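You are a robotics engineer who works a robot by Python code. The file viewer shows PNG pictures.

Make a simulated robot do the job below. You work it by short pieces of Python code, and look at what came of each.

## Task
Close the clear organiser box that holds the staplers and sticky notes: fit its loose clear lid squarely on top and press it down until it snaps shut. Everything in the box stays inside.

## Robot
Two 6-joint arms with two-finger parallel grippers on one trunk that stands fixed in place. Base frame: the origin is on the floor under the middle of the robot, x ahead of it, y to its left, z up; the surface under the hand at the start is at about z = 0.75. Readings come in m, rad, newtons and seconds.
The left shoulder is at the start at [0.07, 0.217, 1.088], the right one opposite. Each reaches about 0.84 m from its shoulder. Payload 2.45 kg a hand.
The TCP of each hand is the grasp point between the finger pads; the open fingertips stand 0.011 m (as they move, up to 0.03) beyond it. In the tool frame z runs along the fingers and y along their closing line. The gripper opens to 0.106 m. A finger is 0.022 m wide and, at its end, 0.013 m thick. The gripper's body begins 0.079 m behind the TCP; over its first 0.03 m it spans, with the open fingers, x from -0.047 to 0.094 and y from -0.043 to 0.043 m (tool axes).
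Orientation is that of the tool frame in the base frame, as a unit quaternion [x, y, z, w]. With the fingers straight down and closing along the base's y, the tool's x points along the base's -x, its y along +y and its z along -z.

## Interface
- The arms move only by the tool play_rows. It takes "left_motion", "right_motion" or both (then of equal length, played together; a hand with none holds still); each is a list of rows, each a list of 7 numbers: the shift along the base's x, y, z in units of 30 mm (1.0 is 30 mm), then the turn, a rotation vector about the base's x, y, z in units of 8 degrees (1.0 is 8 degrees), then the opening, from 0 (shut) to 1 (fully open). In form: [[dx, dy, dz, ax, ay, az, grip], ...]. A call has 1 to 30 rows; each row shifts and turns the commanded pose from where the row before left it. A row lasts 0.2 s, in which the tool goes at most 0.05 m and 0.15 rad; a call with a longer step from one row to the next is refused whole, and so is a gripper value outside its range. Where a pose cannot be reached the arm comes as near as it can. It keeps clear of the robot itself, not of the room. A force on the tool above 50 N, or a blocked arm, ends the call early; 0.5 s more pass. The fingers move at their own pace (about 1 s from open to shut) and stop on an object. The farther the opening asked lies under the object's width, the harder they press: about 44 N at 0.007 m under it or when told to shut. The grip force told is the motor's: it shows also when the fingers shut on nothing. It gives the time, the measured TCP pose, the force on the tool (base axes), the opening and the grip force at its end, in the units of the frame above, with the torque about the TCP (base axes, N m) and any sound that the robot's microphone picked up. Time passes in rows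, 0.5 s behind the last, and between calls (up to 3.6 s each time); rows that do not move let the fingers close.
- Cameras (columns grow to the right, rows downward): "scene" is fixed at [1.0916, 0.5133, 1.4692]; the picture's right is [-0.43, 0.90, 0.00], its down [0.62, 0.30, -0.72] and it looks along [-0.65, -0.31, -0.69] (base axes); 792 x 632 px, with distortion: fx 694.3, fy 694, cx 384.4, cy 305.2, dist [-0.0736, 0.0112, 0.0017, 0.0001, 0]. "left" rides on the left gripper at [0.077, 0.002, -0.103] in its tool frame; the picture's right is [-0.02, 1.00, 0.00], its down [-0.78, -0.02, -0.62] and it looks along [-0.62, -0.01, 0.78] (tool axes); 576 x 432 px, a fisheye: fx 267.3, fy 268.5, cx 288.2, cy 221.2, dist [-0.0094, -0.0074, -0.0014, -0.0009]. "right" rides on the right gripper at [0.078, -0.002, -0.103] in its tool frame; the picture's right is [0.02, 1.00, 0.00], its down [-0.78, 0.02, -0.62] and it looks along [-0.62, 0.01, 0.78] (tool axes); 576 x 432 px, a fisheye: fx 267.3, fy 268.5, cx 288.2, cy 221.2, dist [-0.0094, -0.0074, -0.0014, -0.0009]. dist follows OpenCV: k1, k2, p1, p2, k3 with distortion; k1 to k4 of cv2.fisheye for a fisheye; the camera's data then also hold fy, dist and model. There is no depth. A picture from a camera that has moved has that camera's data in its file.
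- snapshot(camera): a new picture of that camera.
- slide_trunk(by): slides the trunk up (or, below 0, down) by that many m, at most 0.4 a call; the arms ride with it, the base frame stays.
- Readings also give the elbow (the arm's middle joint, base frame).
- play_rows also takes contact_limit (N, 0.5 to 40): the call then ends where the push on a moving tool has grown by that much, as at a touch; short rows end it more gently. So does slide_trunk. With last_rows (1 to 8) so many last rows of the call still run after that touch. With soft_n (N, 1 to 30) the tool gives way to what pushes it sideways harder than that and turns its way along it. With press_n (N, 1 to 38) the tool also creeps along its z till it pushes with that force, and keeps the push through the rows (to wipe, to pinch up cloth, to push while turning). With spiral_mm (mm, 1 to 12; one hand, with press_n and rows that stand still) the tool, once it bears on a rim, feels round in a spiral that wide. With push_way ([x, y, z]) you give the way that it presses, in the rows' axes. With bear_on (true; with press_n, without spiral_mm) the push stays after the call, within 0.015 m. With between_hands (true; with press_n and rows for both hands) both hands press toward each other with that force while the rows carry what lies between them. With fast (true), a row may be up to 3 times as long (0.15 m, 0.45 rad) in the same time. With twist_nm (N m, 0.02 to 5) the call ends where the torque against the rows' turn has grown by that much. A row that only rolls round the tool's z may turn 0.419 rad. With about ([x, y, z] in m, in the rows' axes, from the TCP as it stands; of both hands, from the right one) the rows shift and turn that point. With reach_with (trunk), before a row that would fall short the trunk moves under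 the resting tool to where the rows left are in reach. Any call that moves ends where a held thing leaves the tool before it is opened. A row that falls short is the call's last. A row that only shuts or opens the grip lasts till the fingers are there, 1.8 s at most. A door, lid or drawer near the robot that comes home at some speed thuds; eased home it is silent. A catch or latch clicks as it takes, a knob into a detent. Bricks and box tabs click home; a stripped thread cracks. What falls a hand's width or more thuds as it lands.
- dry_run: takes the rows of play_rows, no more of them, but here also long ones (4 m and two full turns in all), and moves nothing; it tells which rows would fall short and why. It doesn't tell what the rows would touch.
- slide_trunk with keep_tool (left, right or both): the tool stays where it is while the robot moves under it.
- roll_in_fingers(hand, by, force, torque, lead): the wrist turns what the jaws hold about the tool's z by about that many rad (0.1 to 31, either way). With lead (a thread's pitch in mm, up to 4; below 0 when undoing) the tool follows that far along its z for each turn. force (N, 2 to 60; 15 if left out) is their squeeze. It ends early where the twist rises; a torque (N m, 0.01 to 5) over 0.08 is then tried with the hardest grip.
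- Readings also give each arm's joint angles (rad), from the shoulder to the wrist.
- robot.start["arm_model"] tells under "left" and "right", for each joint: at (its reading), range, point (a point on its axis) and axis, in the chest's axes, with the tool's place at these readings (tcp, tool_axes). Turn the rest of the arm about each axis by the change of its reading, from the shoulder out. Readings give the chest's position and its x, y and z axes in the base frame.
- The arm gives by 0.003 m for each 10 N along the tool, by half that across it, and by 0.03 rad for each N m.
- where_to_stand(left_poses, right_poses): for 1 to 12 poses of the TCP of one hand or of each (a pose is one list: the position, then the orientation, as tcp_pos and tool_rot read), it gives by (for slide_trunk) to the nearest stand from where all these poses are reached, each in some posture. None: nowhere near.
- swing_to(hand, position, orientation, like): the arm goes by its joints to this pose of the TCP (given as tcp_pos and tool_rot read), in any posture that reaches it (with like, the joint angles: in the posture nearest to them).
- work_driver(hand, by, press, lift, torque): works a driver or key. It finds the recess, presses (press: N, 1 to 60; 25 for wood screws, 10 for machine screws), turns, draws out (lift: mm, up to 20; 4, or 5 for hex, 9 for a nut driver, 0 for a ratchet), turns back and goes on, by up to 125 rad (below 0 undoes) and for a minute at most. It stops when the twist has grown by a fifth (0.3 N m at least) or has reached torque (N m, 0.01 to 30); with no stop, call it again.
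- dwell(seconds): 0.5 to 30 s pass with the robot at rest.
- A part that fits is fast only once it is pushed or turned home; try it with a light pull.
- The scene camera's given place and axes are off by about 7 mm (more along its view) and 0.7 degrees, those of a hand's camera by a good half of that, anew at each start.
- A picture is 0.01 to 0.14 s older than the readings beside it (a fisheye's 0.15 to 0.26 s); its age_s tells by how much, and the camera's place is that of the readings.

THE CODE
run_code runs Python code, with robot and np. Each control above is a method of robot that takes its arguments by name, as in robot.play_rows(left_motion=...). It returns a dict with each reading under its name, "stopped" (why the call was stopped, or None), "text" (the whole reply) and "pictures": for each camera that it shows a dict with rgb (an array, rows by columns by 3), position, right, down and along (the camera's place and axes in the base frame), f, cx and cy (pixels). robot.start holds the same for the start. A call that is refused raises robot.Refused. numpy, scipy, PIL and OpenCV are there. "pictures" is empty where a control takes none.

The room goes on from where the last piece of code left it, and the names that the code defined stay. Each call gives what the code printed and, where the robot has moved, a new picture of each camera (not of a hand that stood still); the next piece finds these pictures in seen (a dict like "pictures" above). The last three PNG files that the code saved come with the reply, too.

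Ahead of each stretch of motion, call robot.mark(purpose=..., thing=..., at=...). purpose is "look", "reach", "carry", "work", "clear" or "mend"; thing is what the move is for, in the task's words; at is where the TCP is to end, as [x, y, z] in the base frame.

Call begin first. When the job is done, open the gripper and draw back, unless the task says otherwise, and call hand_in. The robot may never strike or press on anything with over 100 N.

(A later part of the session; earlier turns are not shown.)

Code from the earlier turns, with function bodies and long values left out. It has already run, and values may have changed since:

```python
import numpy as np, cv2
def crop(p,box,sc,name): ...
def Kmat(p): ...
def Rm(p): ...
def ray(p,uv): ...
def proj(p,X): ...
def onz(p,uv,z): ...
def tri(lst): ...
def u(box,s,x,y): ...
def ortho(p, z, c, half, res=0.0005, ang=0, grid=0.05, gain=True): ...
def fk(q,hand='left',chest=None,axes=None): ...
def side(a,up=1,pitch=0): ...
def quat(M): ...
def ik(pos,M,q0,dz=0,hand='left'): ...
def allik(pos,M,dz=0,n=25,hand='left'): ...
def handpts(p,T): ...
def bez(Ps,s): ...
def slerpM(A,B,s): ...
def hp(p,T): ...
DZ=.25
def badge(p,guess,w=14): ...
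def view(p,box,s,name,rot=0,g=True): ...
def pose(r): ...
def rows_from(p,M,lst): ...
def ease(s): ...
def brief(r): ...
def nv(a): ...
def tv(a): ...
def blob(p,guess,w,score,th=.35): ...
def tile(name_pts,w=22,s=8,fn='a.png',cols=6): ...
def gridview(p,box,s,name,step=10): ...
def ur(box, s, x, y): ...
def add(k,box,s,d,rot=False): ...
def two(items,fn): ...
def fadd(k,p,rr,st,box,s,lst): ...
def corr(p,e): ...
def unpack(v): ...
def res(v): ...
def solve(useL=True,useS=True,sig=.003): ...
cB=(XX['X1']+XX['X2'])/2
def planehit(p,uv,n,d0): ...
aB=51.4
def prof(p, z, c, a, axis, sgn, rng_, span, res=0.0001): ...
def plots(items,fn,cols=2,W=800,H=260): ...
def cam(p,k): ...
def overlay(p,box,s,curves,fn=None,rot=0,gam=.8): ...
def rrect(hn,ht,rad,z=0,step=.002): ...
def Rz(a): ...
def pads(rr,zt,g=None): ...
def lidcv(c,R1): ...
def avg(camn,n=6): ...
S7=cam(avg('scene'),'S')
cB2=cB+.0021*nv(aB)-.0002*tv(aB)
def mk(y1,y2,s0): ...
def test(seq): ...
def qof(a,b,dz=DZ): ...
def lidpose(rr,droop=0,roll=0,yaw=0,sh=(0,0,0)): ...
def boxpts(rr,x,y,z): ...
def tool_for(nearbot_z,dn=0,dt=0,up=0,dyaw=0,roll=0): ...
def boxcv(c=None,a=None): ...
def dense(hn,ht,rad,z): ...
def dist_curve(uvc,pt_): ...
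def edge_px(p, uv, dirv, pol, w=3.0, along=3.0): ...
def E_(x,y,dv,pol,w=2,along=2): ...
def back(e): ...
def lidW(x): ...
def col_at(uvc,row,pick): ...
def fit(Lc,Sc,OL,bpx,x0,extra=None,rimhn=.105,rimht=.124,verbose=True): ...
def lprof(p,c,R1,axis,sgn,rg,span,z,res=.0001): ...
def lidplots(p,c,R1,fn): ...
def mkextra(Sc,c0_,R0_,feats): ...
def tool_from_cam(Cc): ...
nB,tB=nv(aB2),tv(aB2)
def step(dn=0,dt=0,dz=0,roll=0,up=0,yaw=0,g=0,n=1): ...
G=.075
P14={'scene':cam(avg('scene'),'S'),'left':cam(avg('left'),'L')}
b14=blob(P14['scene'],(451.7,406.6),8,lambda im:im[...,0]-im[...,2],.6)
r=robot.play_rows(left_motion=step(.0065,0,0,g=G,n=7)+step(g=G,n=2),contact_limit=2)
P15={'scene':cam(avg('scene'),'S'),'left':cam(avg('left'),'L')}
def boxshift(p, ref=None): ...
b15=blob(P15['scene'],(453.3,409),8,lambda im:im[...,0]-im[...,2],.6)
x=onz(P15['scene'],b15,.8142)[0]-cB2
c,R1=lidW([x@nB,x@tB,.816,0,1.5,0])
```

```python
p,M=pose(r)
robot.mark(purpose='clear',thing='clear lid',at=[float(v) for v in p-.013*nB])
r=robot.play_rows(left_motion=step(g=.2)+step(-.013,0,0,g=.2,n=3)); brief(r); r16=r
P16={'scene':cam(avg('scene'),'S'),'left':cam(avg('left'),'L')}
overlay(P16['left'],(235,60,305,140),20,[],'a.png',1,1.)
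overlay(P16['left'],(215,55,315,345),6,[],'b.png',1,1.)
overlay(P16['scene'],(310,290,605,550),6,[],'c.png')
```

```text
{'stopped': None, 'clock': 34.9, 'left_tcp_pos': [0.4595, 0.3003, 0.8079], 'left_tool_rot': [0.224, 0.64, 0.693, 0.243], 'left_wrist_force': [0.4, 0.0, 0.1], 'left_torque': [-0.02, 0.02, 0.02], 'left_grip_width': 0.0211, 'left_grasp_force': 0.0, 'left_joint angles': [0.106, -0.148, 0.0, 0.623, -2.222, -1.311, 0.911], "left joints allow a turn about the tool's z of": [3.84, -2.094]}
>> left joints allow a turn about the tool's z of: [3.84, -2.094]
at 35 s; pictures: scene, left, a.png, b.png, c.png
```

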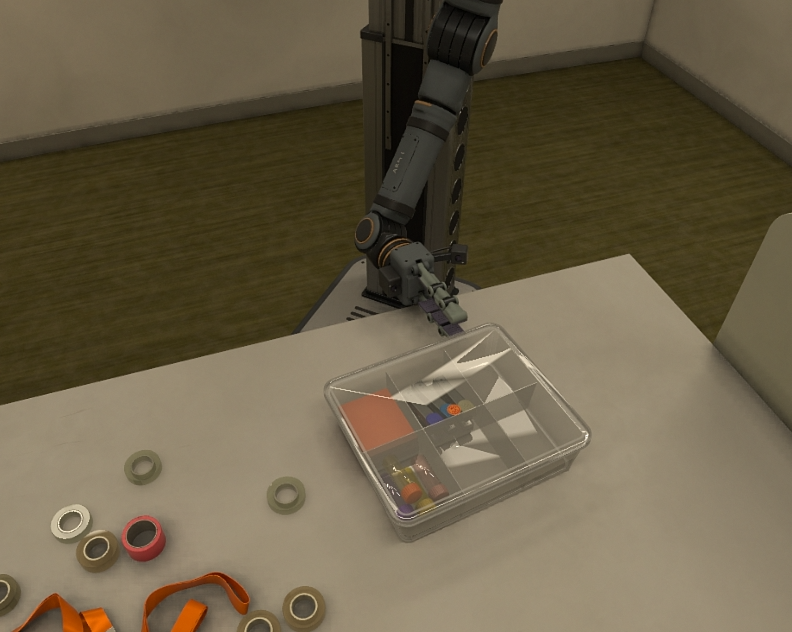

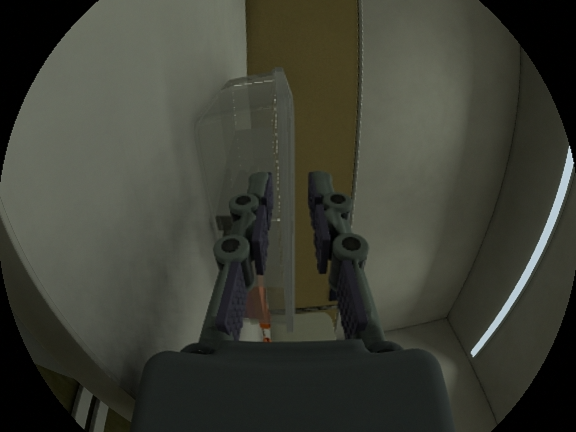

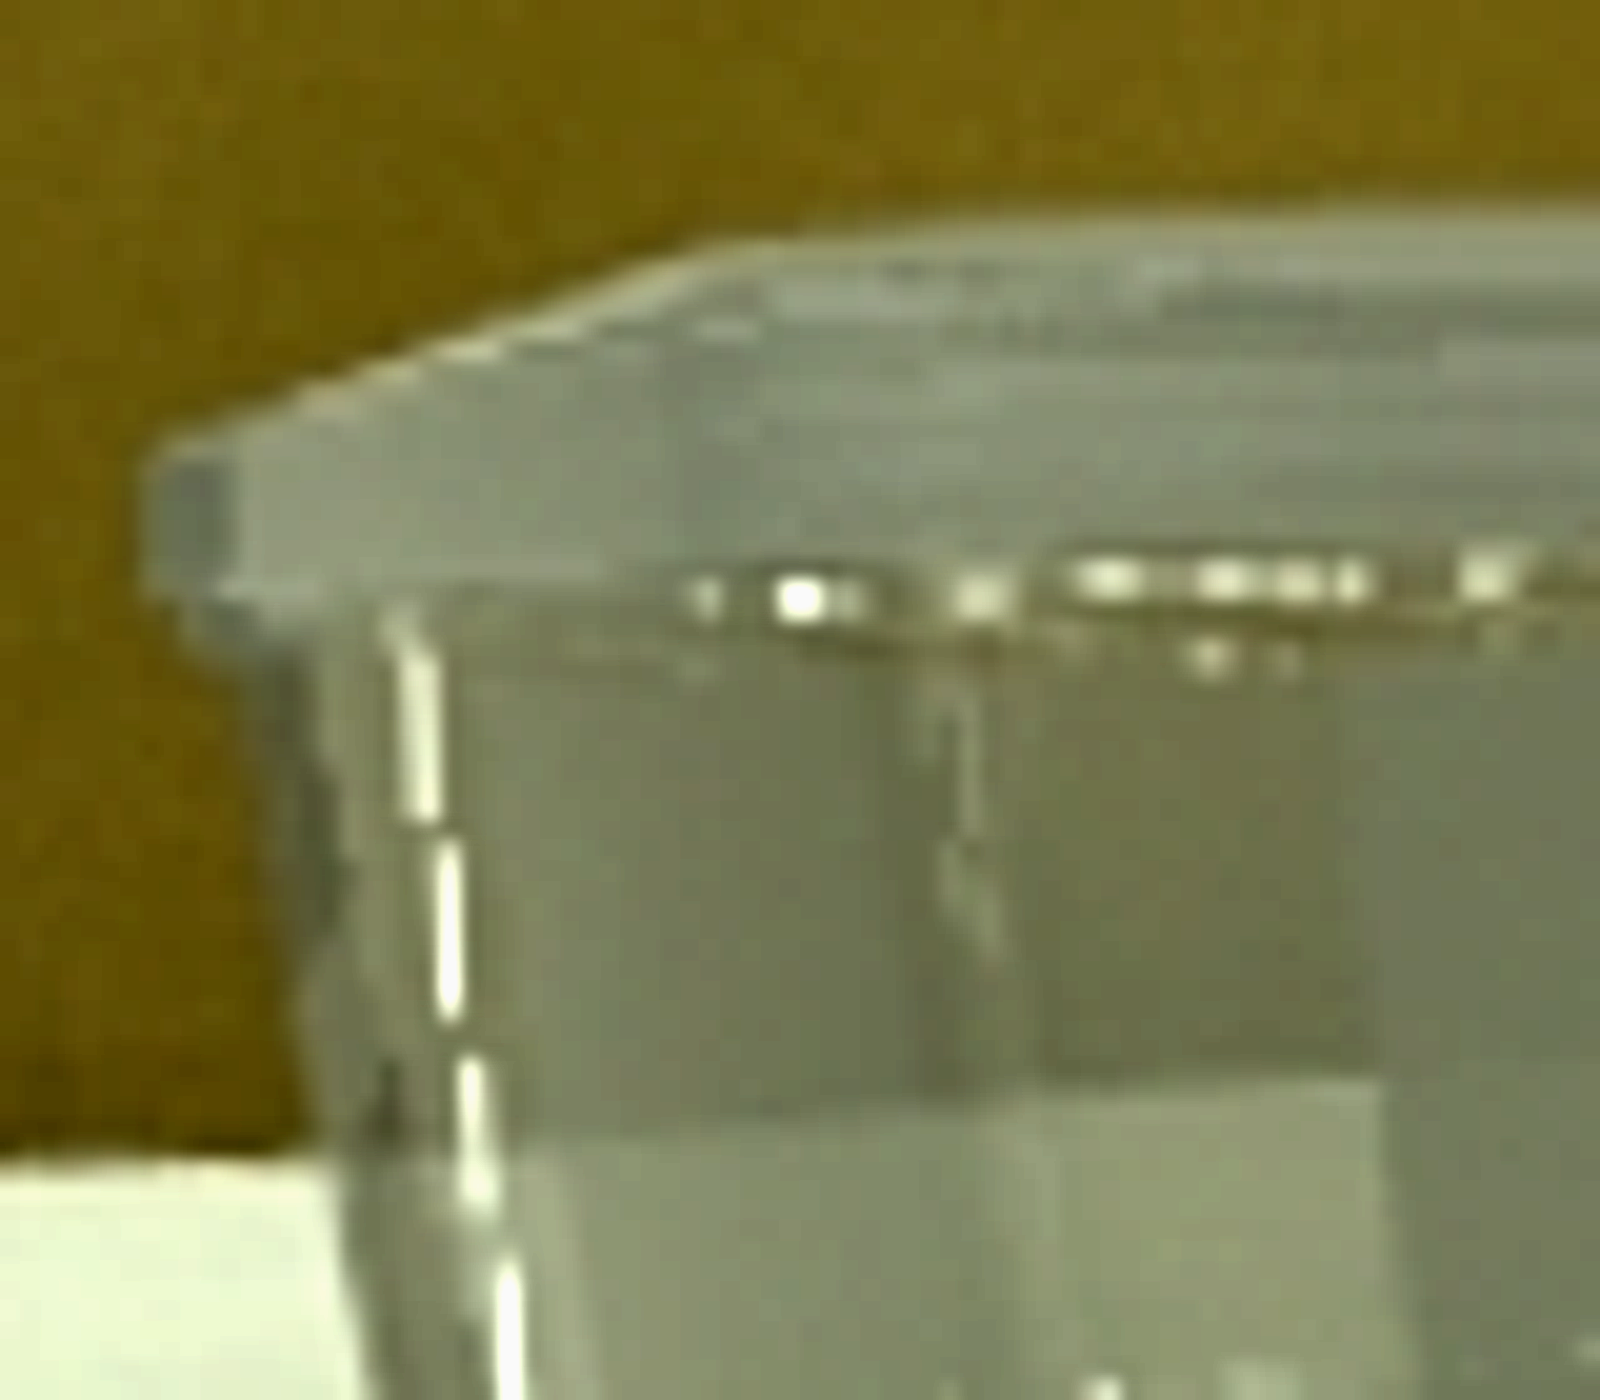

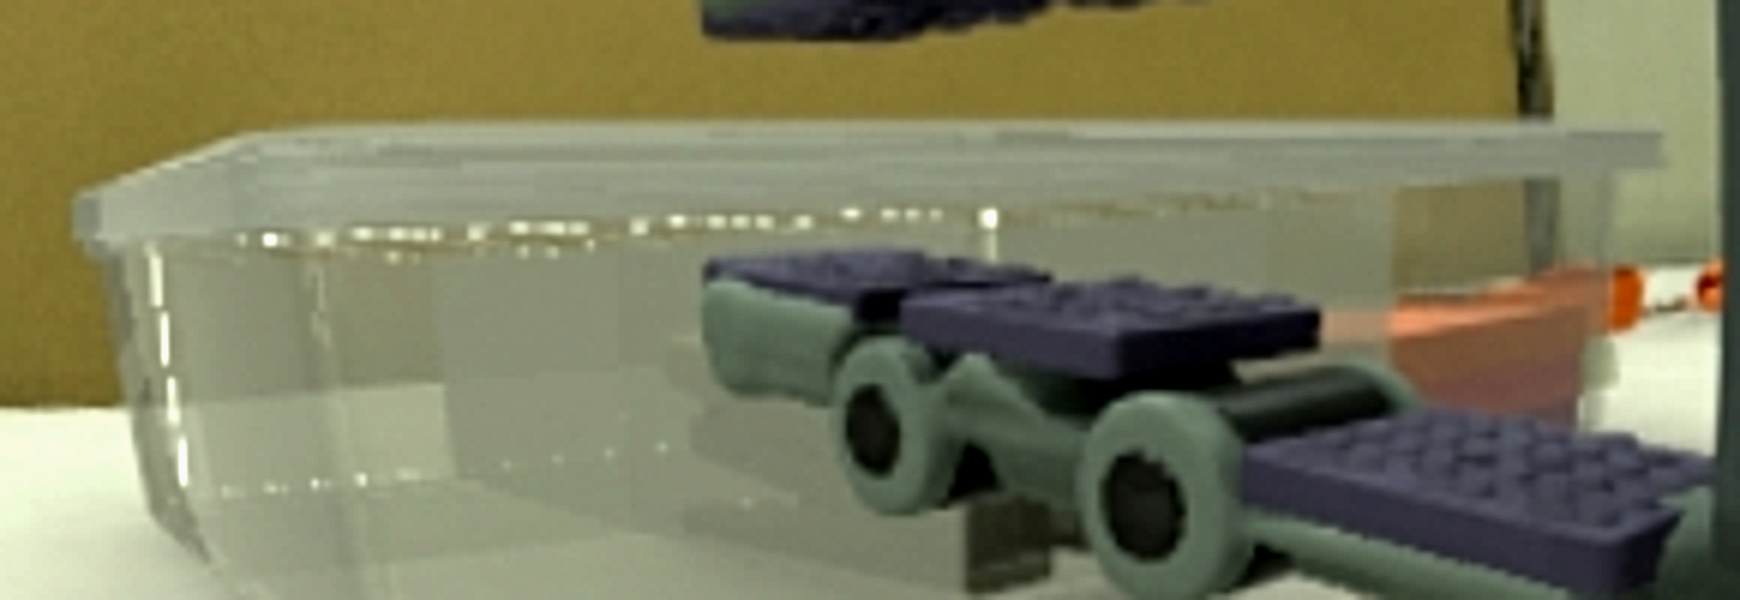

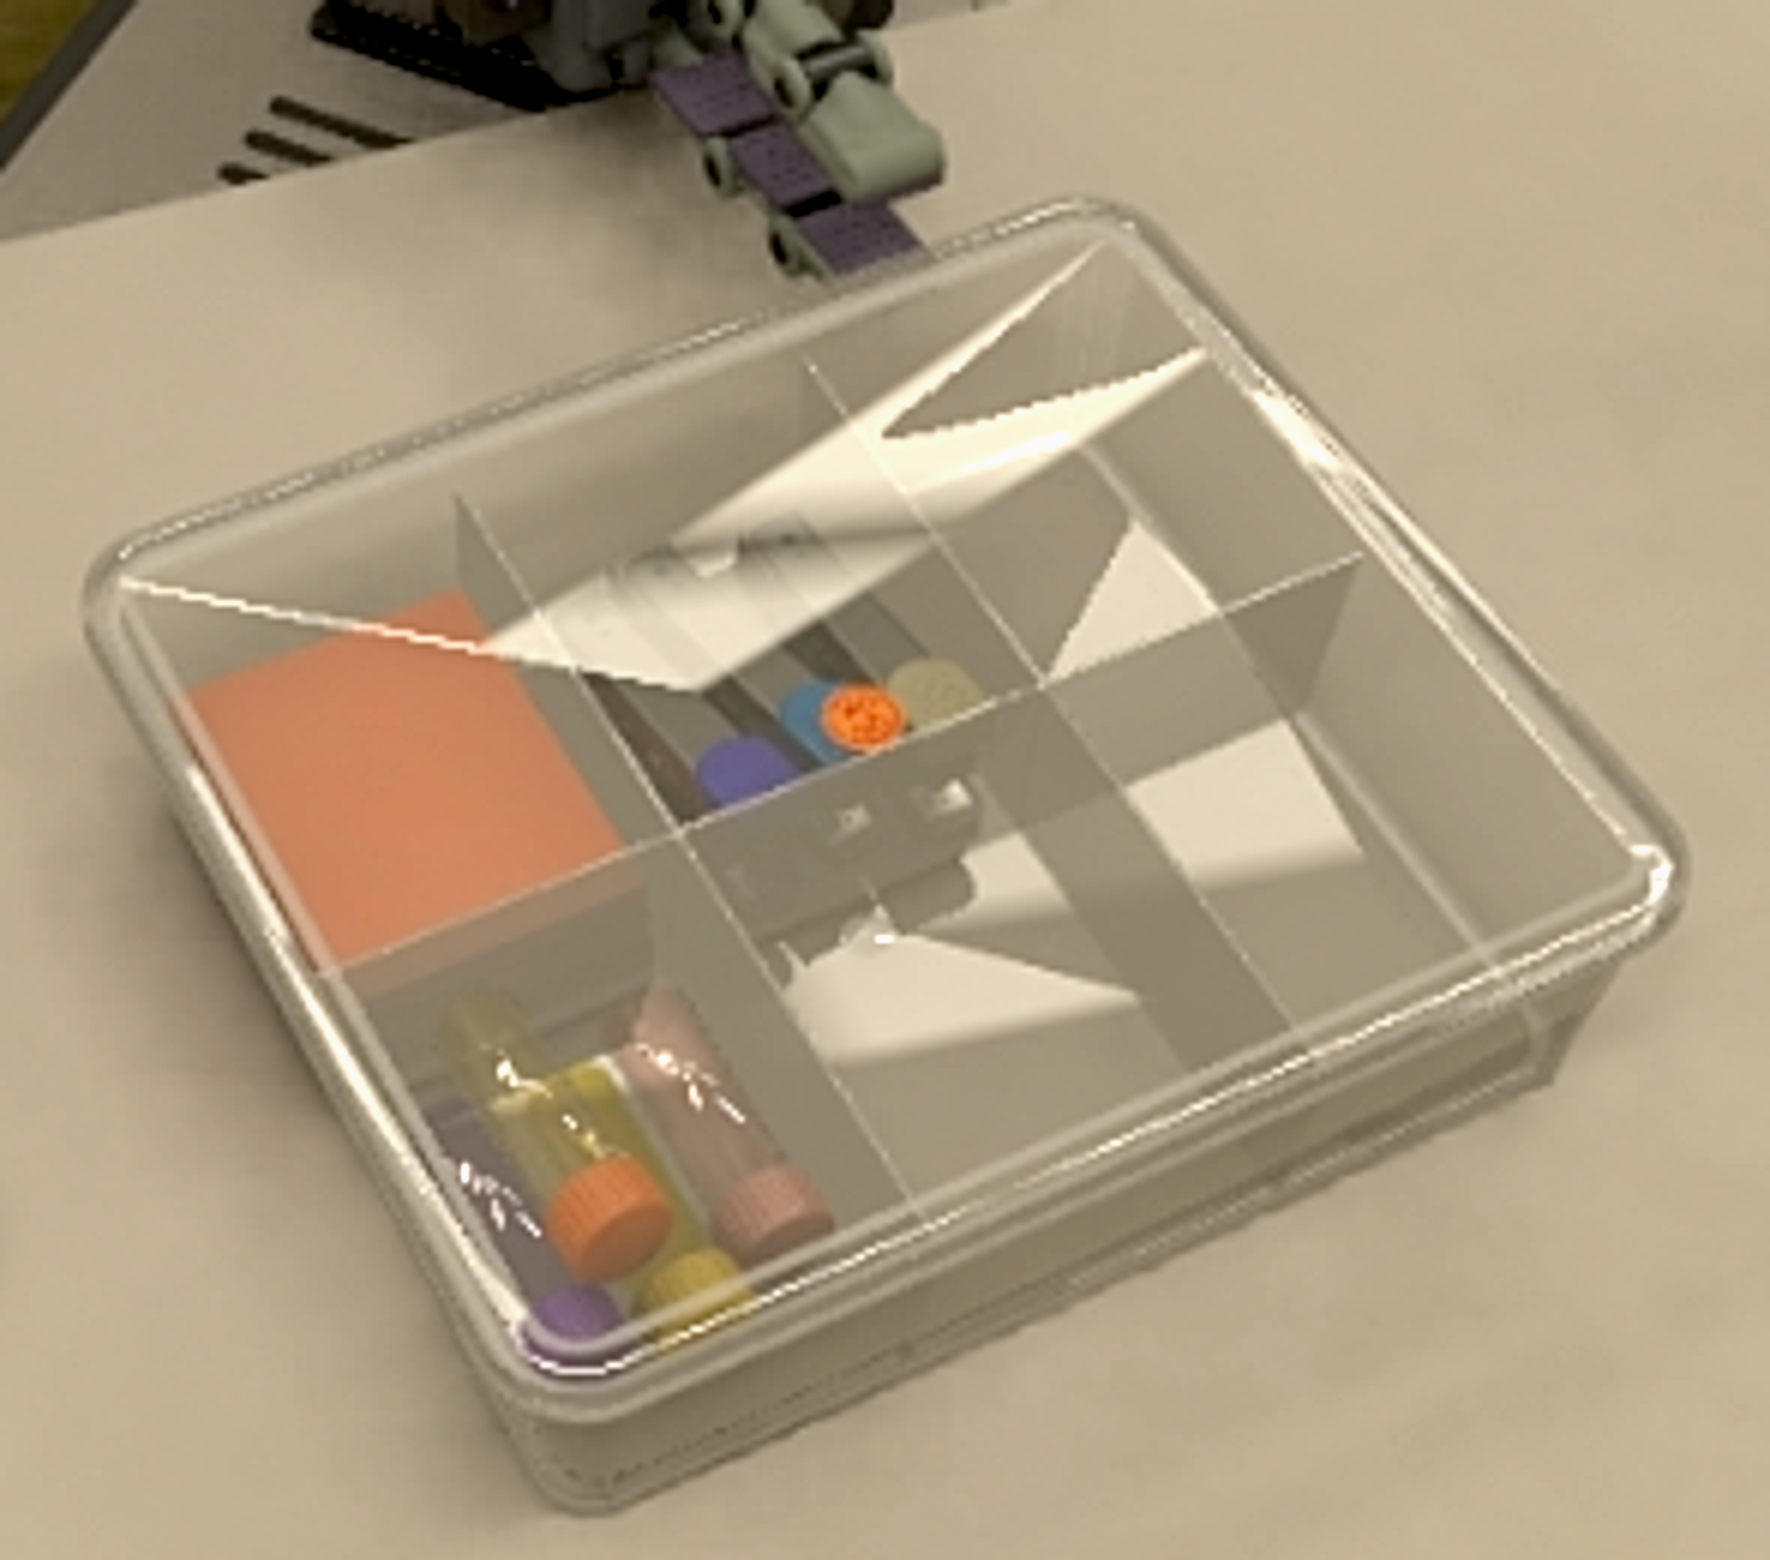

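```python
print('box shift',boxshift(P16['scene']))
def tip_pose(n,t,z,yaw,pitch):
    M=side(yaw,1,pitch); x=cB2+n*nB+t*tB; x[2]=z
    return x-.03*M[:,2],M
p,M=pose(r); tip=p+.03*M[:,2]-cB2; n0,t0,z0=tip@nB,tip@tB,tip[2]+cB2[2]; print(n0,t0,z0)
YAW=30; N=6; lst=[]
for i in range(1,N+1):
    s=ease(i/N); sy=min(1,s*1.15)
    a,b=tip_pose(n0+(-.1175-n0)*s-.004*np.sin(np.pi*s),t0+(-.012-t0)*s,z0+(.8095-z0)*s,51.7+(YAW-51.7)*sy,-4.5+6.5*sy); lst.append((a,b,.2*max(0,1-i/3)))
    corner=max((a+b@np.array([sx*.011,0,.03])-cB2)@nB for sx in(-1,1))
    print(a.round(3),'corner n',round(corner,4),qof(a,b)[0][[0,1,3]].round(3))
rows=rows_from(p,M,lst); push=step(.009,n=8)+step(n=2)
print(robot.dry_run(left_motion=rows+push)['text'])
```

```text
box shift [np.float64(1.1), np.float64(0.6000000000000001), np.float64(-0.30000000000000004), np.float64(-0.1), np.float64(0.2)]
-0.11355257982279986 0.07226375905649321 0.8102878711687022
[0.465 0.294 0.808] corner n -0.1148 [ 0.089 -0.152  0.659]
[0.473 0.284 0.809] corner n -0.1164 [ 0.041 -0.153  0.747]
[0.484 0.274 0.809] corner n -0.1171 [-0.002 -0.15   0.831]
[0.497 0.265 0.81 ] corner n -0.1161 [-0.03  -0.14   0.897]
[0.508 0.258 0.811] corner n -0.1143 [-0.037 -0.131  0.928]
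[0.516 0.253 0.811] corner n -0.1134 [-0.006 -0.138  0.892]
every row is in reach
at 35 s; pictures: scene
```

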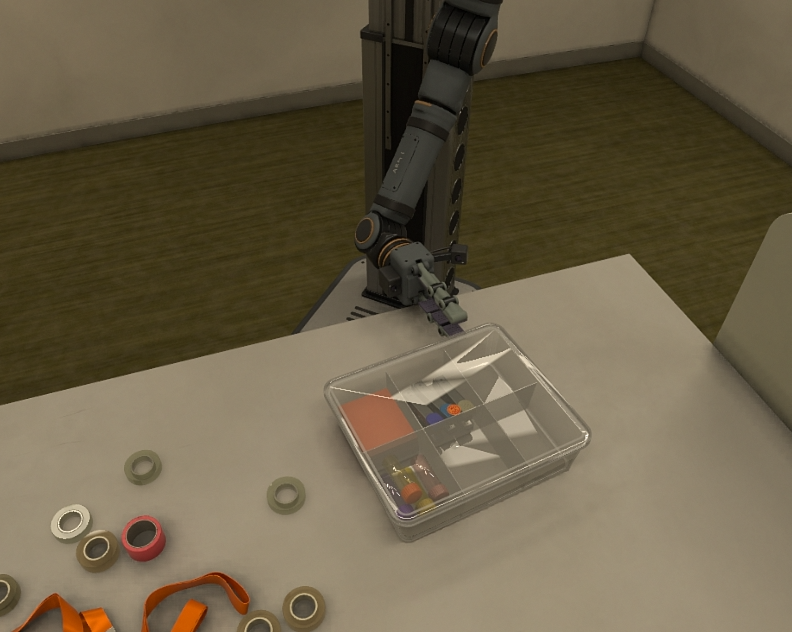

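```python
robot.mark(purpose='work',thing='clear lid',at=[float(v) for v in lst[-1][0]+.008*nB])
r=robot.play_rows(left_motion=rows); brief(r)
r=robot.play_rows(left_motion=step(.003,n=1)+step(.007,n=7)+step(n=2),contact_limit=2); brief(r); r17=r
P17={'scene':cam(avg('scene'),'S'),'left':cam(avg('left'),'L')}
print('box shift',boxshift(P17['scene']))
overlay(P17['left'],(215,0,325,345),5,[],'b.png',1,1.)
overlay(P17['scene'],(310,290,605,550),6,[],'c.png')
```

```text
{'stopped': None, 'clock': 36.6, 'left_tcp_pos': [0.5174, 0.2533, 0.8103], 'left_tool_rot': [0.36, 0.623, 0.602, 0.346], 'left_wrist_force': [0.7, 0.9, -0.9], 'left_torque': [0.04, 0.0, 0.04], 'left_grip_width': 0.0001, 'left_grasp_force': 35.7, 'left_joint angles': [-0.009, -0.14, 0.0, 0.892, -2.431, -0.873, 0.922], "left joints allow a turn about the tool's z of": [3.84, -2.094]}
>> left joints allow a turn about the tool's z of: [3.84, -2.094]
{'stopped': None, 'clock': 39.6, 'left_tcp_pos': [0.5228, 0.2614, 0.8121], 'left_tool_rot': [0.36, 0.623, 0.602, 0.346], 'left_wrist_force': [-1.2, -0.2, -0.2], 'left_mean force': [-0.89, -1.15, 0.15], 'left_torque': [-0.01, -0.01, 0.01], 'left_grip_width': 0.0001, 'left_grasp_force': 38.0, 'left_joint angles': [0.002, -0.122, 0.0, 0.894, -2.416, -0.857, 0.922], "left joints allow a turn about the tool's z of": [3.84, -2.094]}
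>> left joints allow a turn about the tool's z of: [3.84, -2.094]
box shift [np.float64(2.2), np.float64(1.3), np.float64(-0.4), np.float64(-0.2), np.float64(0.30000000000000004)]
at 40 s; pictures: scene, left, b.png, c.png
```

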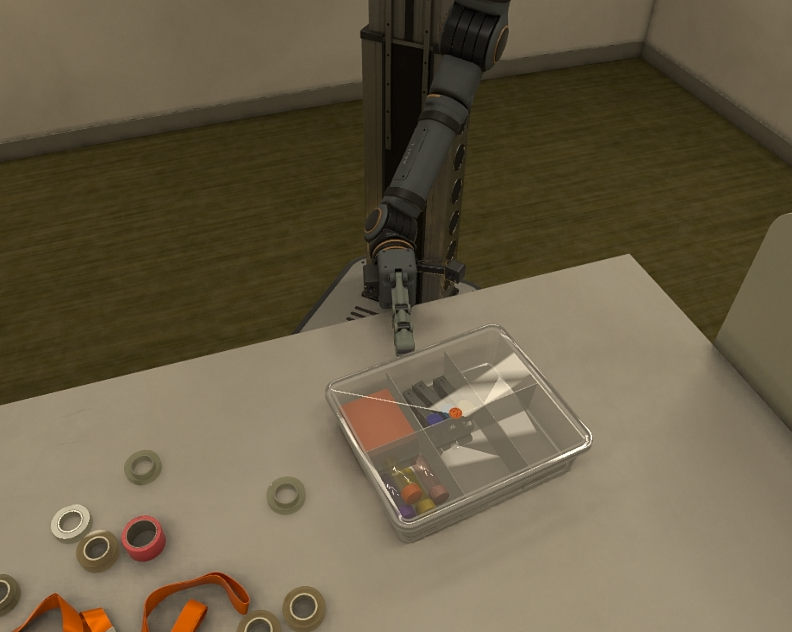

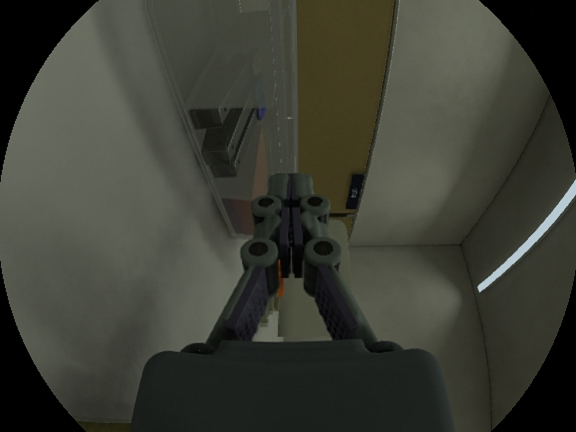

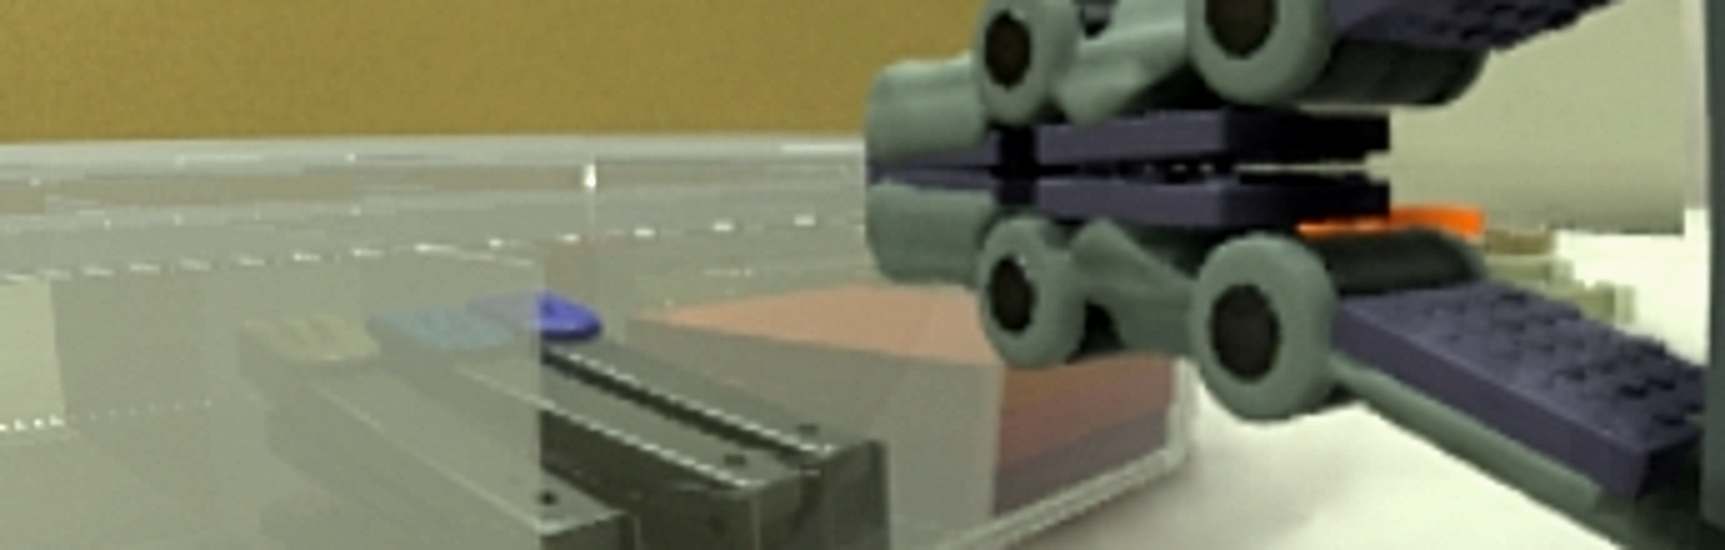

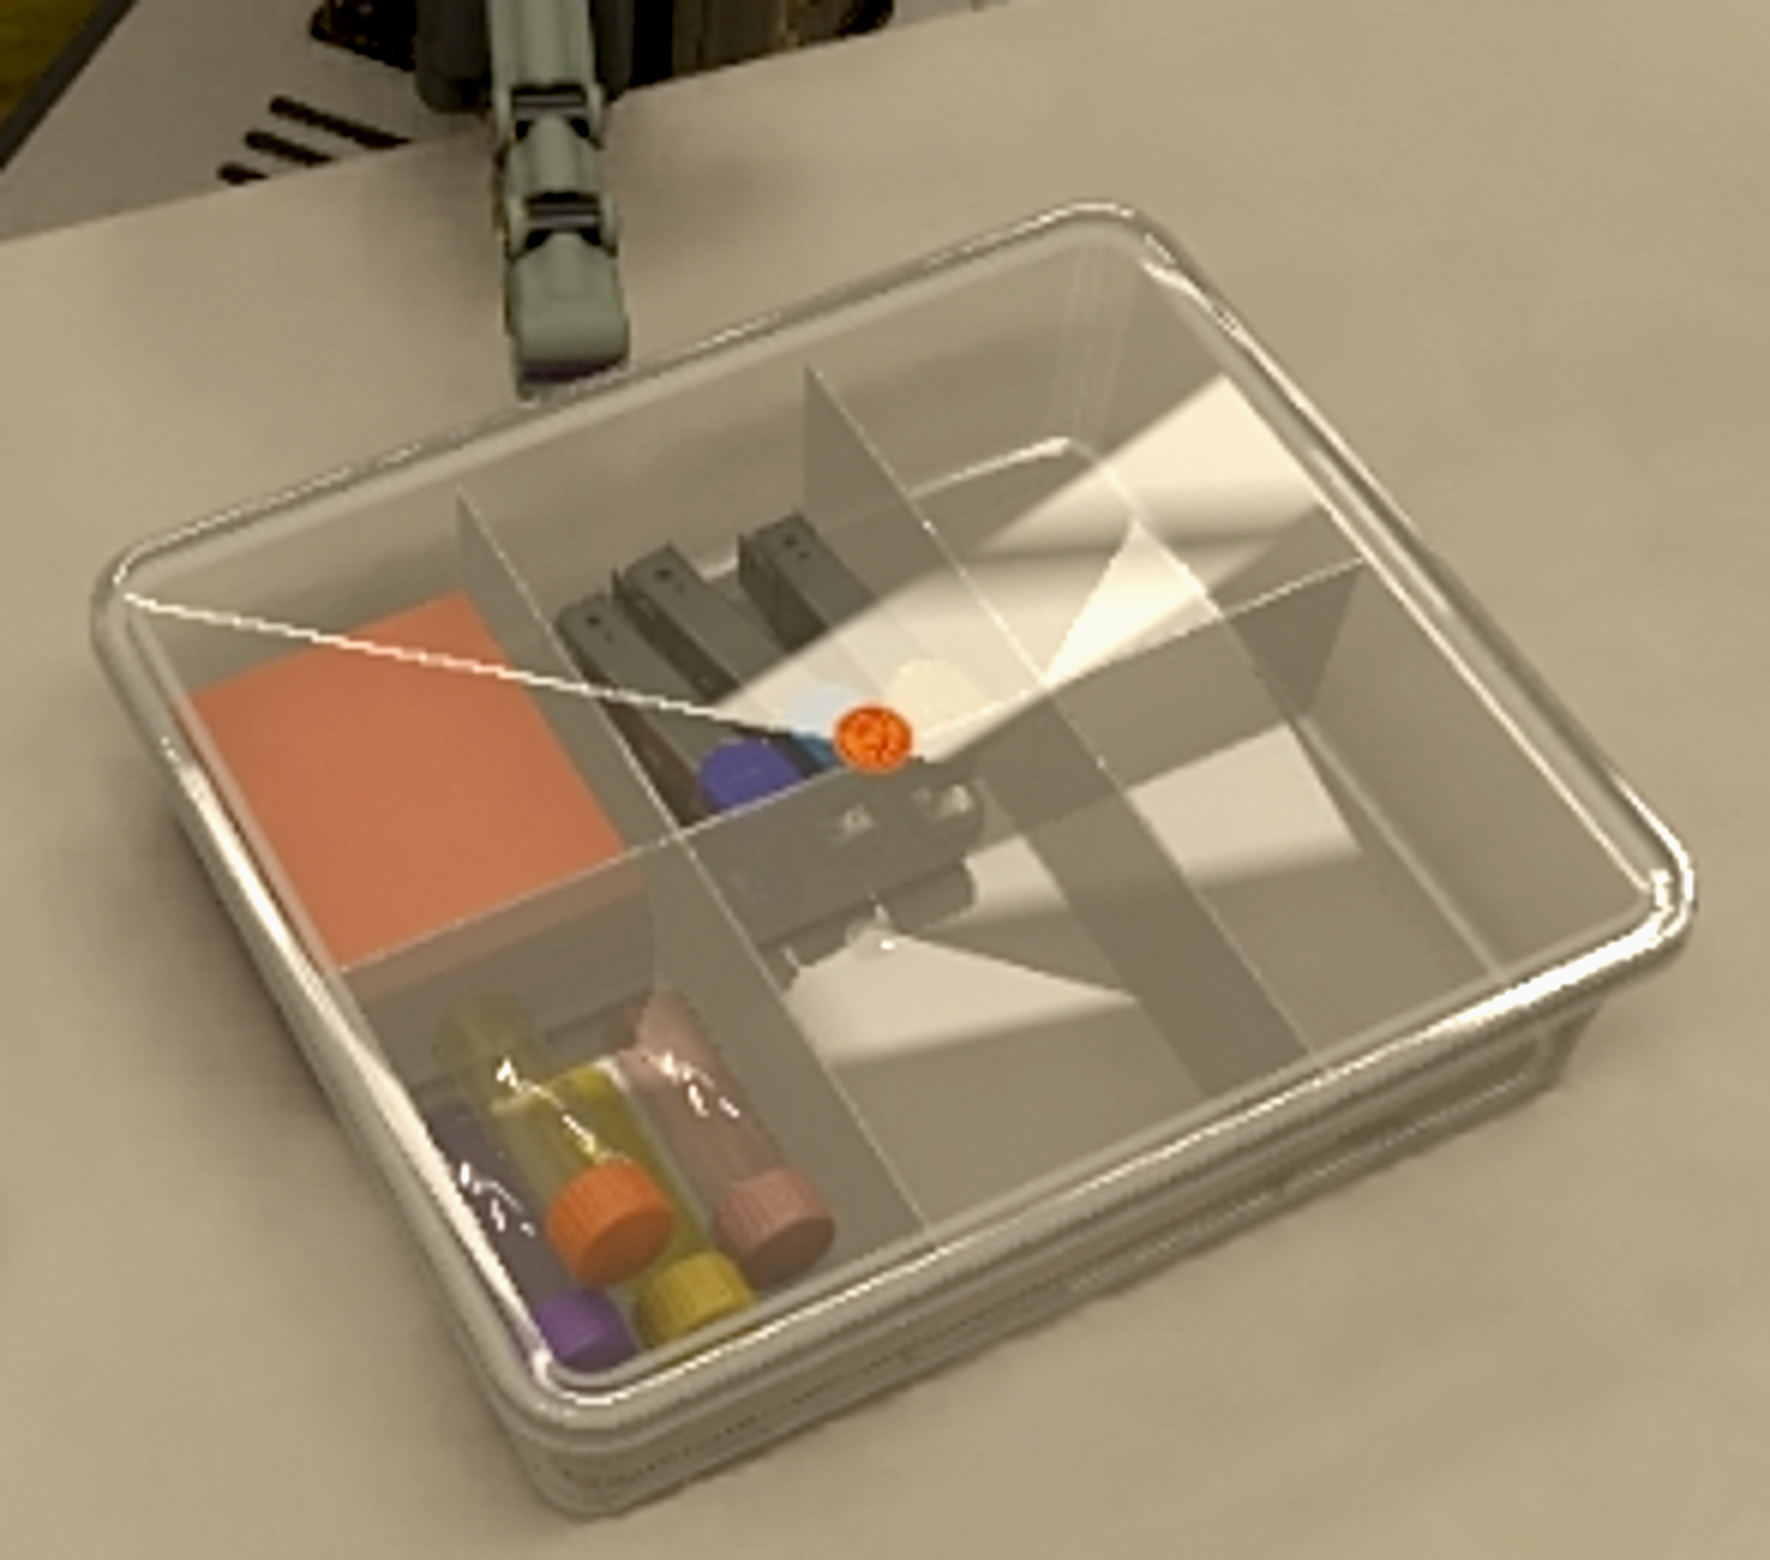

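```python
b17=blob(P17['scene'],(455,412.6),8,lambda im:im[...,0]-im[...,2],.6)
for z in (.810,.811,.812):
    x=onz(P17['scene'],b17,z)[0]-cB2; print(b17,z,'dn',x@nB,'dt',x@tB)
p,M=pose(r); tip=p+.03*M[:,2]-cB2; n0,t0,z0=tip@nB,tip@tB,tip[2]+cB2[2]; print(n0,t0,z0)
qn=np.array(r['left_joint angles'])
def arc(y1,ym,pit,N=16):
    lst=[]
    for i in range(1,N+1):
        s=ease(i/N); x=bez([[n0,t0,z0],[n0-.018,t0+.003,z0+.035],[-.06,.0,.875],[.002,0,.86],[.002,0,.824]],s)
        w=np.clip((s-.03)/.9,0,1)
        a,b=tip_pose(*x,30+(y1-30)*w+ym*np.sin(np.pi*w),2+(pit-2)*w); lst.append((a,b,0))
    return lst
for cfg in ((40,12,80),(50,8,80)):
    lst=arc(*cfg); q=qn.copy(); print(cfg)
    for a,b,_ in lst:
        q,e=ik(a,b,q,DZ); pts=np.array([a+b@np.array([sx*.011,sy*h,z]) for sx in(-1,1) for sy in(-1,1) for h,z in((.013,.03),(.022,0),(.03,-.04))])-cB2
        over=(pts@nB>-.1065)
        print('  ',a.round(3),q.round(2),round(e,4),'clr',(pts[over,2].min()-.004).round(3) if over.any() else None)
    print(robot.dry_run(left_motion=rows_from(p,M,lst)+step(dz=-.025))['text'])
```

```text
[455.3028 412.5304] 0.81 dn 0.0018425655670922818 dt 0.00046671141052054374
[455.3028 412.5304] 0.811 dn 0.0024692516147862107 dt 2.053333470003512e-05
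[455.3028 412.5304] 0.812 dn 0.0030959376624802516 dt -0.00042564474112052636
-0.10692331961208357 -0.012403388871459281 0.8110315686668688
(40, 12, 80)
   [0.521 0.26  0.816] [-0.01 -0.13  0.    0.92 -2.41 -0.84  0.9 ] 0.0 clr -0.011
   [0.521 0.259 0.824] [-0.05 -0.15  0.    1.05 -2.27 -0.77  0.74] 0.0 clr 0.021
   [0.522 0.259 0.833] [-0.09 -0.18  0.    1.18 -2.06 -0.71  0.52] 0.0 clr 0.028
   [0.525 0.262 0.843] [-0.1  -0.2   0.    1.3  -1.79 -0.69  0.24] 0.0 clr 0.01
   [0.53  0.268 0.854] [-0.08 -0.21  0.    1.39 -1.5  -0.73 -0.04] 0.0 clr 0.018
   [0.537 0.277 0.863] [-0.05 -0.2   0.    1.46 -1.23 -0.82 -0.28] 0.0 clr 0.025
   [0.546 0.289 0.871] [ 0.01 -0.16  0.    1.5  -0.98 -0.94 -0.46] 0.0 clr 0.03
   [0.556 0.303 0.877] [ 0.09 -0.09  0.    1.51 -0.75 -1.07 -0.58] 0.0 clr 0.034
   [0.566 0.317 0.88 ] [ 0.17 -0.01  0.    1.49 -0.54 -1.19 -0.66] 0.0 clr 0.036
   [0.576 0.331 0.881] [ 0.25  0.08  0.    1.43 -0.35 -1.28 -0.73] 0.0 clr 0.035
   [0.585 0.343 0.878] [ 0.33  0.14  0.    1.34 -0.18 -1.34 -0.79] 0.0 clr 0.033
   [0.592 0.353 0.874] [ 0.42  0.19  0.    1.22 -0.05 -1.37 -0.86] 0.0 clr 0.029
   [0.597 0.36  0.869] [ 0.5   0.23  0.    1.09  0.05 -1.39 -0.94] 0.0 clr 0.024
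   [0.601 0.365 0.863] [ 0.59  0.24  0.    0.94  0.11 -1.39 -1.01] 0.0 clr 0.018
   [0.602 0.366 0.858] [ 0.6   0.24  0.    0.9   0.11 -1.37 -1.01] 0.0 clr 0.013
   [0.602 0.366 0.854] [ 0.61  0.24  0.    0.88  0.11 -1.36 -1.01] 0.0 clr 0.009
left hand would fall short: row 4, 5, 6 (row 4: the arm would meet the robot's body; short by 0.011 m and 0.105 rad; another posture of the arm reaches the last pose; with reach_with the robot looks for a place from which the rows are in reach)
(50, 8, 80)
   [0.521 0.26  0.816] [-0.01 -0.13  0.    0.92 -2.41 -0.84  0.9 ] 0.0 clr -0.011
   [0.521 0.259 0.824] [-0.05 -0.15  0.    1.05 -2.27 -0.76  0.74] 0.0 clr 0.021
   [0.522 0.259 0.833] [-0.09 -0.18  0.    1.18 -2.06 -0.7   0.52] 0.0 clr 0.028
   [0.525 0.262 0.843] [-0.1  -0.2   0.    1.3  -1.79 -0.68  0.24] 0.0 clr 0.01
   [0.53  0.268 0.854] [-0.09 -0.21  0.    1.4  -1.5  -0.72 -0.04] 0.0 clr 0.018
   [0.537 0.277 0.863] [-0.05 -0.2   0.    1.46 -1.22 -0.81 -0.28] 0.0 clr 0.025
   [0.546 0.289 0.871] [ 0.02 -0.16  0.    1.5  -0.98 -0.95 -0.45] 0.0 clr 0.03
   [0.556 0.303 0.877] [ 0.1  -0.1   0.    1.5  -0.77 -1.09 -0.55] 0.0 clr 0.034
   [0.567 0.317 0.88 ] [ 0.18 -0.02  0.    1.47 -0.57 -1.21 -0.62] 0.0 clr 0.036
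   [0.577 0.331 0.881] [ 0.27  0.06  0.    1.4  -0.39 -1.3  -0.66] 0.0 clr 0.035
   [0.585 0.343 0.878] [ 0.36  0.12  0.    1.3  -0.23 -1.36 -0.7 ] 0.0 clr 0.033
   [0.593 0.352 0.874] [ 0.45  0.17  0.    1.19 -0.1  -1.39 -0.74] 0.0 clr 0.029
   [0.598 0.359 0.869] [ 0.53  0.21  0.    1.05 -0.   -1.41 -0.78] 0.0 clr 0.024
   [0.602 0.364 0.863] [ 0.61  0.23  0.    0.91  0.07 -1.4  -0.83] 0.0 clr 0.018
   [0.603 0.365 0.858] [ 0.62  0.23  0.    0.87  0.07 -1.38 -0.83] 0.0 clr 0.013
   [0.603 0.366 0.854] [ 0.63  0.23  0.    0.85  0.07 -1.36 -0.83] 0.0 clr 0.009
left hand would fall short: row 4, 5, 6 (row 4: the arm would meet the robot's body; short by 0.01 m and 0.105 rad; another posture of the arm reaches the last pose; with reach_with the robot looks for a place from which the rows are in reach)
at 40 s; pictures: scene
```

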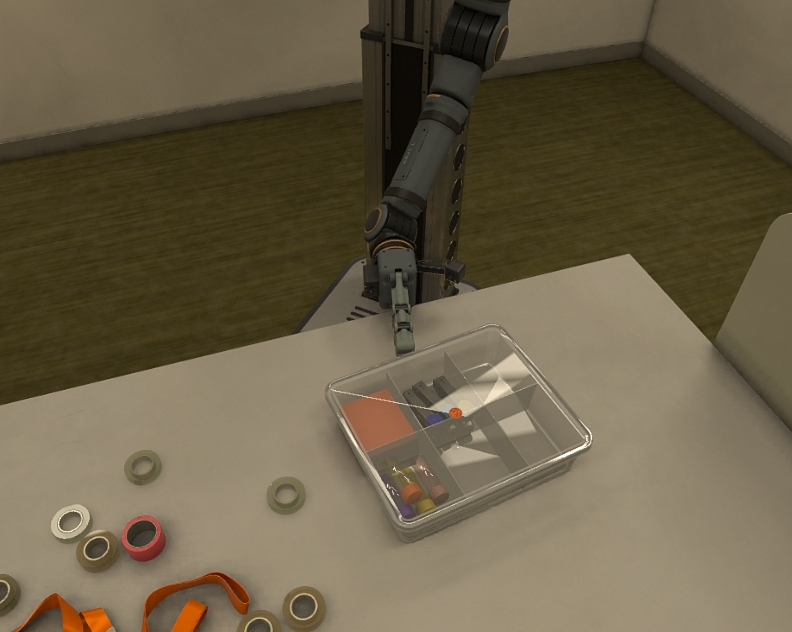

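```python
def arc(N=15):
    a,b=tip_pose(n0-.006,t0+.003,z0,30,2); lst=[(a,b,0)]
    for i in range(1,N+1):
        s=ease(i/N); x=bez([[n0-.006,t0+.003,z0],[n0-.016,t0+.025,z0+.035],[-.06,.02,.87],[.002,0,.86],[.002,0,.823]],s)
        w=np.clip(s/.93,0,1); wy=np.clip((s-.15)/.6,0,1); wy=3*wy*wy-2*wy**3
        a,b=tip_pose(*x,30+15*wy,2+80*w); lst.append((a,b,0))
    return lst
lst=arc(); q=qn.copy()
for a,b,_ in lst:
    q,e=ik(a,b,q,DZ); pts=np.array([a+b@np.array([sx*.011,sy*h,z]) for sx in(-1,1) for sy in(-1,1) for h,z in((.013,.03),(.022,0),(.03,-.04))])-cB2
    over=(pts@nB>-.107)
    print('  ',a.round(3),q.round(2),round(e,4),'clr',(pts[over,2].min()-.004).round(3) if over.any() else None)
rows=rows_from(p,M,lst); d=robot.dry_run(left_motion=rows+step(dz=-.025))['text']; print(d, np.linalg.norm(np.array(rows)[:,3:6],axis=1).max()*np.radians(8))
if 'every row' in d:
    robot.mark(purpose='reach',thing='clear lid',at=[float(v) for v in lst[-1][0]-[0,0,.011]])
    r=robot.play_rows(left_motion=rows); brief(r); r18=r
```

```text
[0.517 0.259 0.812] [-0.01 -0.13  0.    0.91 -2.42 -0.85  0.92] 0.0 clr None
   [0.514 0.26  0.818] [-0.07 -0.13  0.    1.04 -2.34 -0.76  0.82] 0.0 clr None
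   [0.512 0.262 0.826] [-0.13 -0.14  0.    1.19 -2.19 -0.65  0.66] 0.0 clr None
   [0.511 0.267 0.836] [-0.19 -0.14  0.    1.35 -1.93 -0.55  0.39] 0.0 clr 0.028
   [0.512 0.274 0.847] [-0.21 -0.13  0.    1.48 -1.52 -0.52 -0.  ] 0.0 clr 0.011
   [0.517 0.284 0.857] [-0.2  -0.11  0.    1.58 -1.12 -0.59 -0.38] 0.0 clr 0.019
   [0.526 0.295 0.866] [-0.14 -0.08  0.    1.64 -0.83 -0.76 -0.62] 0.0 clr 0.026
   [0.537 0.307 0.873] [-0.05 -0.03  0.    1.64 -0.63 -0.95 -0.72] 0.0 clr 0.031
   [0.551 0.321 0.878] [ 0.07  0.03  0.    1.59 -0.47 -1.12 -0.76] 0.0 clr 0.034
   [0.565 0.333 0.88 ] [ 0.19  0.1   0.    1.5  -0.31 -1.26 -0.78] 0.0 clr 0.034
   [0.577 0.345 0.878] [ 0.3   0.15  0.    1.38 -0.17 -1.34 -0.8 ] 0.0 clr 0.033
   [0.588 0.354 0.875] [ 0.41  0.2   0.    1.23 -0.05 -1.39 -0.84] 0.0 clr 0.029
   [0.596 0.361 0.869] [ 0.52  0.23  0.    1.07  0.04 -1.41 -0.88] 0.0 clr 0.024
   [0.601 0.365 0.863] [ 0.62  0.24  0.    0.89  0.1  -1.41 -0.93] 0.0 clr 0.019
   [0.603 0.366 0.857] [ 0.65  0.24  0.    0.83  0.11 -1.38 -0.94] 0.0 clr 0.013
   [0.604 0.367 0.853] [ 0.66  0.24  0.    0.81  0.11 -1.36 -0.94] 0.0 clr 0.008
every row is in reach 0.1437048397585228
{'stopped': None, 'clock': 44.1, 'left_tcp_pos': [0.6016, 0.3669, 0.85], 'left_tool_rot': [0.382, 0.921, 0.065, 0.028], 'left_wrist_force': [-0.4, 0.3, 0.1], 'left_torque': [-0.02, 0.01, 0.02], 'left_grip_width': 0.0001, 'left_grasp_force': 35.5, 'left_joint angles': [0.62, 0.244, 0.0, 0.862, 0.115, -1.377, -0.932], "left joints allow a turn about the tool's z of": [1.92, -3.84]}
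>> left joints allow a turn about the tool's z of: [1.92, -3.84]
at 44 s; pictures: scene, left
```

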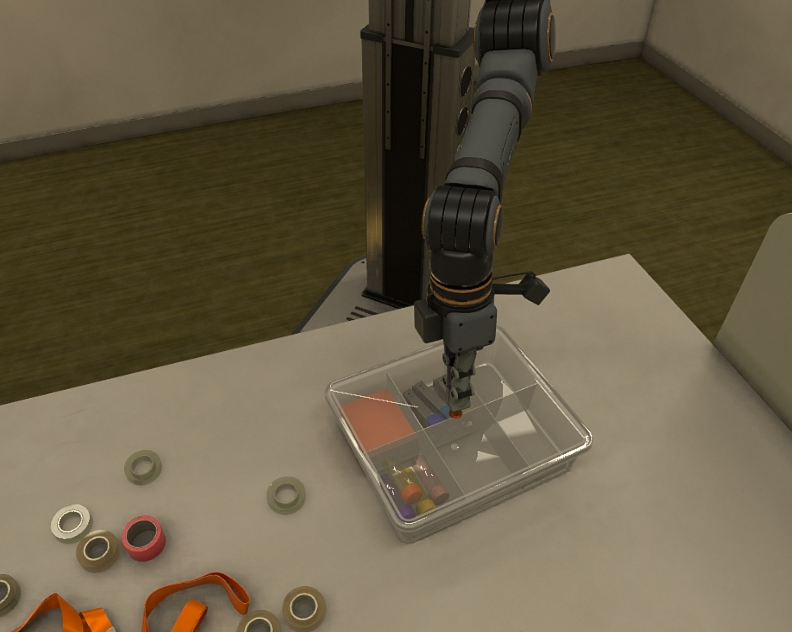

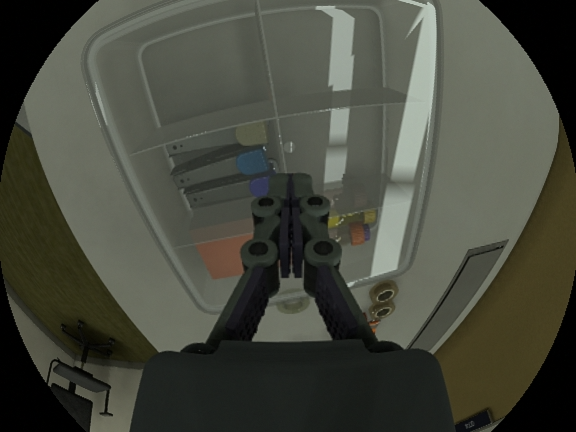

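```python
P18={'scene':cam(avg('scene'),'S'),'left':cam(avg('left'),'L')}
robot.mark(purpose='work',thing='clear lid',at=[0.604,0.367,0.841])
r=robot.play_rows(left_motion=step(.001,-.001,-.005,n=2)+step(dz=-.012,n=6),contact_limit=4); brief(r); r19=r
r=robot.play_rows(left_motion=step(n=7),press_n=20,push_way=[0,0,-1]); brief(r); r20=r
```

```text
{'stopped': "stopped in row 7 (left hand): the force on the tool changed by as much as was asked; the commanded pose now lies on the row's line, as far along as the tool got", 'clock': 46.0, 'left_tcp_pos': [0.606, 0.3669, 0.8418], 'left_tool_rot': [0.382, 0.921, 0.065, 0.028], 'left_wrist_force': [-0.3, 0.6, 1.1], 'left_torque': [0.01, 0.04, 0.03], 'left_grip_width': 0.0001, 'left_grasp_force': 35.5, 'left_joint angles': [0.646, 0.237, 0.0, 0.796, 0.108, -1.337, -0.937], "left joints allow a turn about the tool's z of": [1.92, -3.84]}
>> left joints allow a turn about the tool's z of: [1.92, -3.84]
>> stopped in row 7 (left hand): the force on the tool changed by as much as was asked; the commanded pose now lies on the row's line, as far along as the tool got
{'stopped': None, 'clock': 47.9, 'left_tcp_pos': [0.605, 0.3671, 0.8412], 'left_tool_rot': [0.382, 0.921, 0.068, 0.029], 'left_wrist_force': [-4.7, 0.3, 19.8], 'left_mean force': [-3.16, 0.25, 14.86], 'left_torque': [0.04, 0.14, 0.04], 'left_grip_width': 0.0001, 'left_grasp_force': 37.7, 'left_joint angles': [0.67, 0.234, 0.0, 0.738, 0.099, -1.304, -0.941], "left joints allow a turn about the tool's z of": [1.92, -3.84]}
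>> left joints allow a turn about the tool's z of: [1.92, -3.84]
>> heard: snap
at 48 s; pictures: scene, right, left
```

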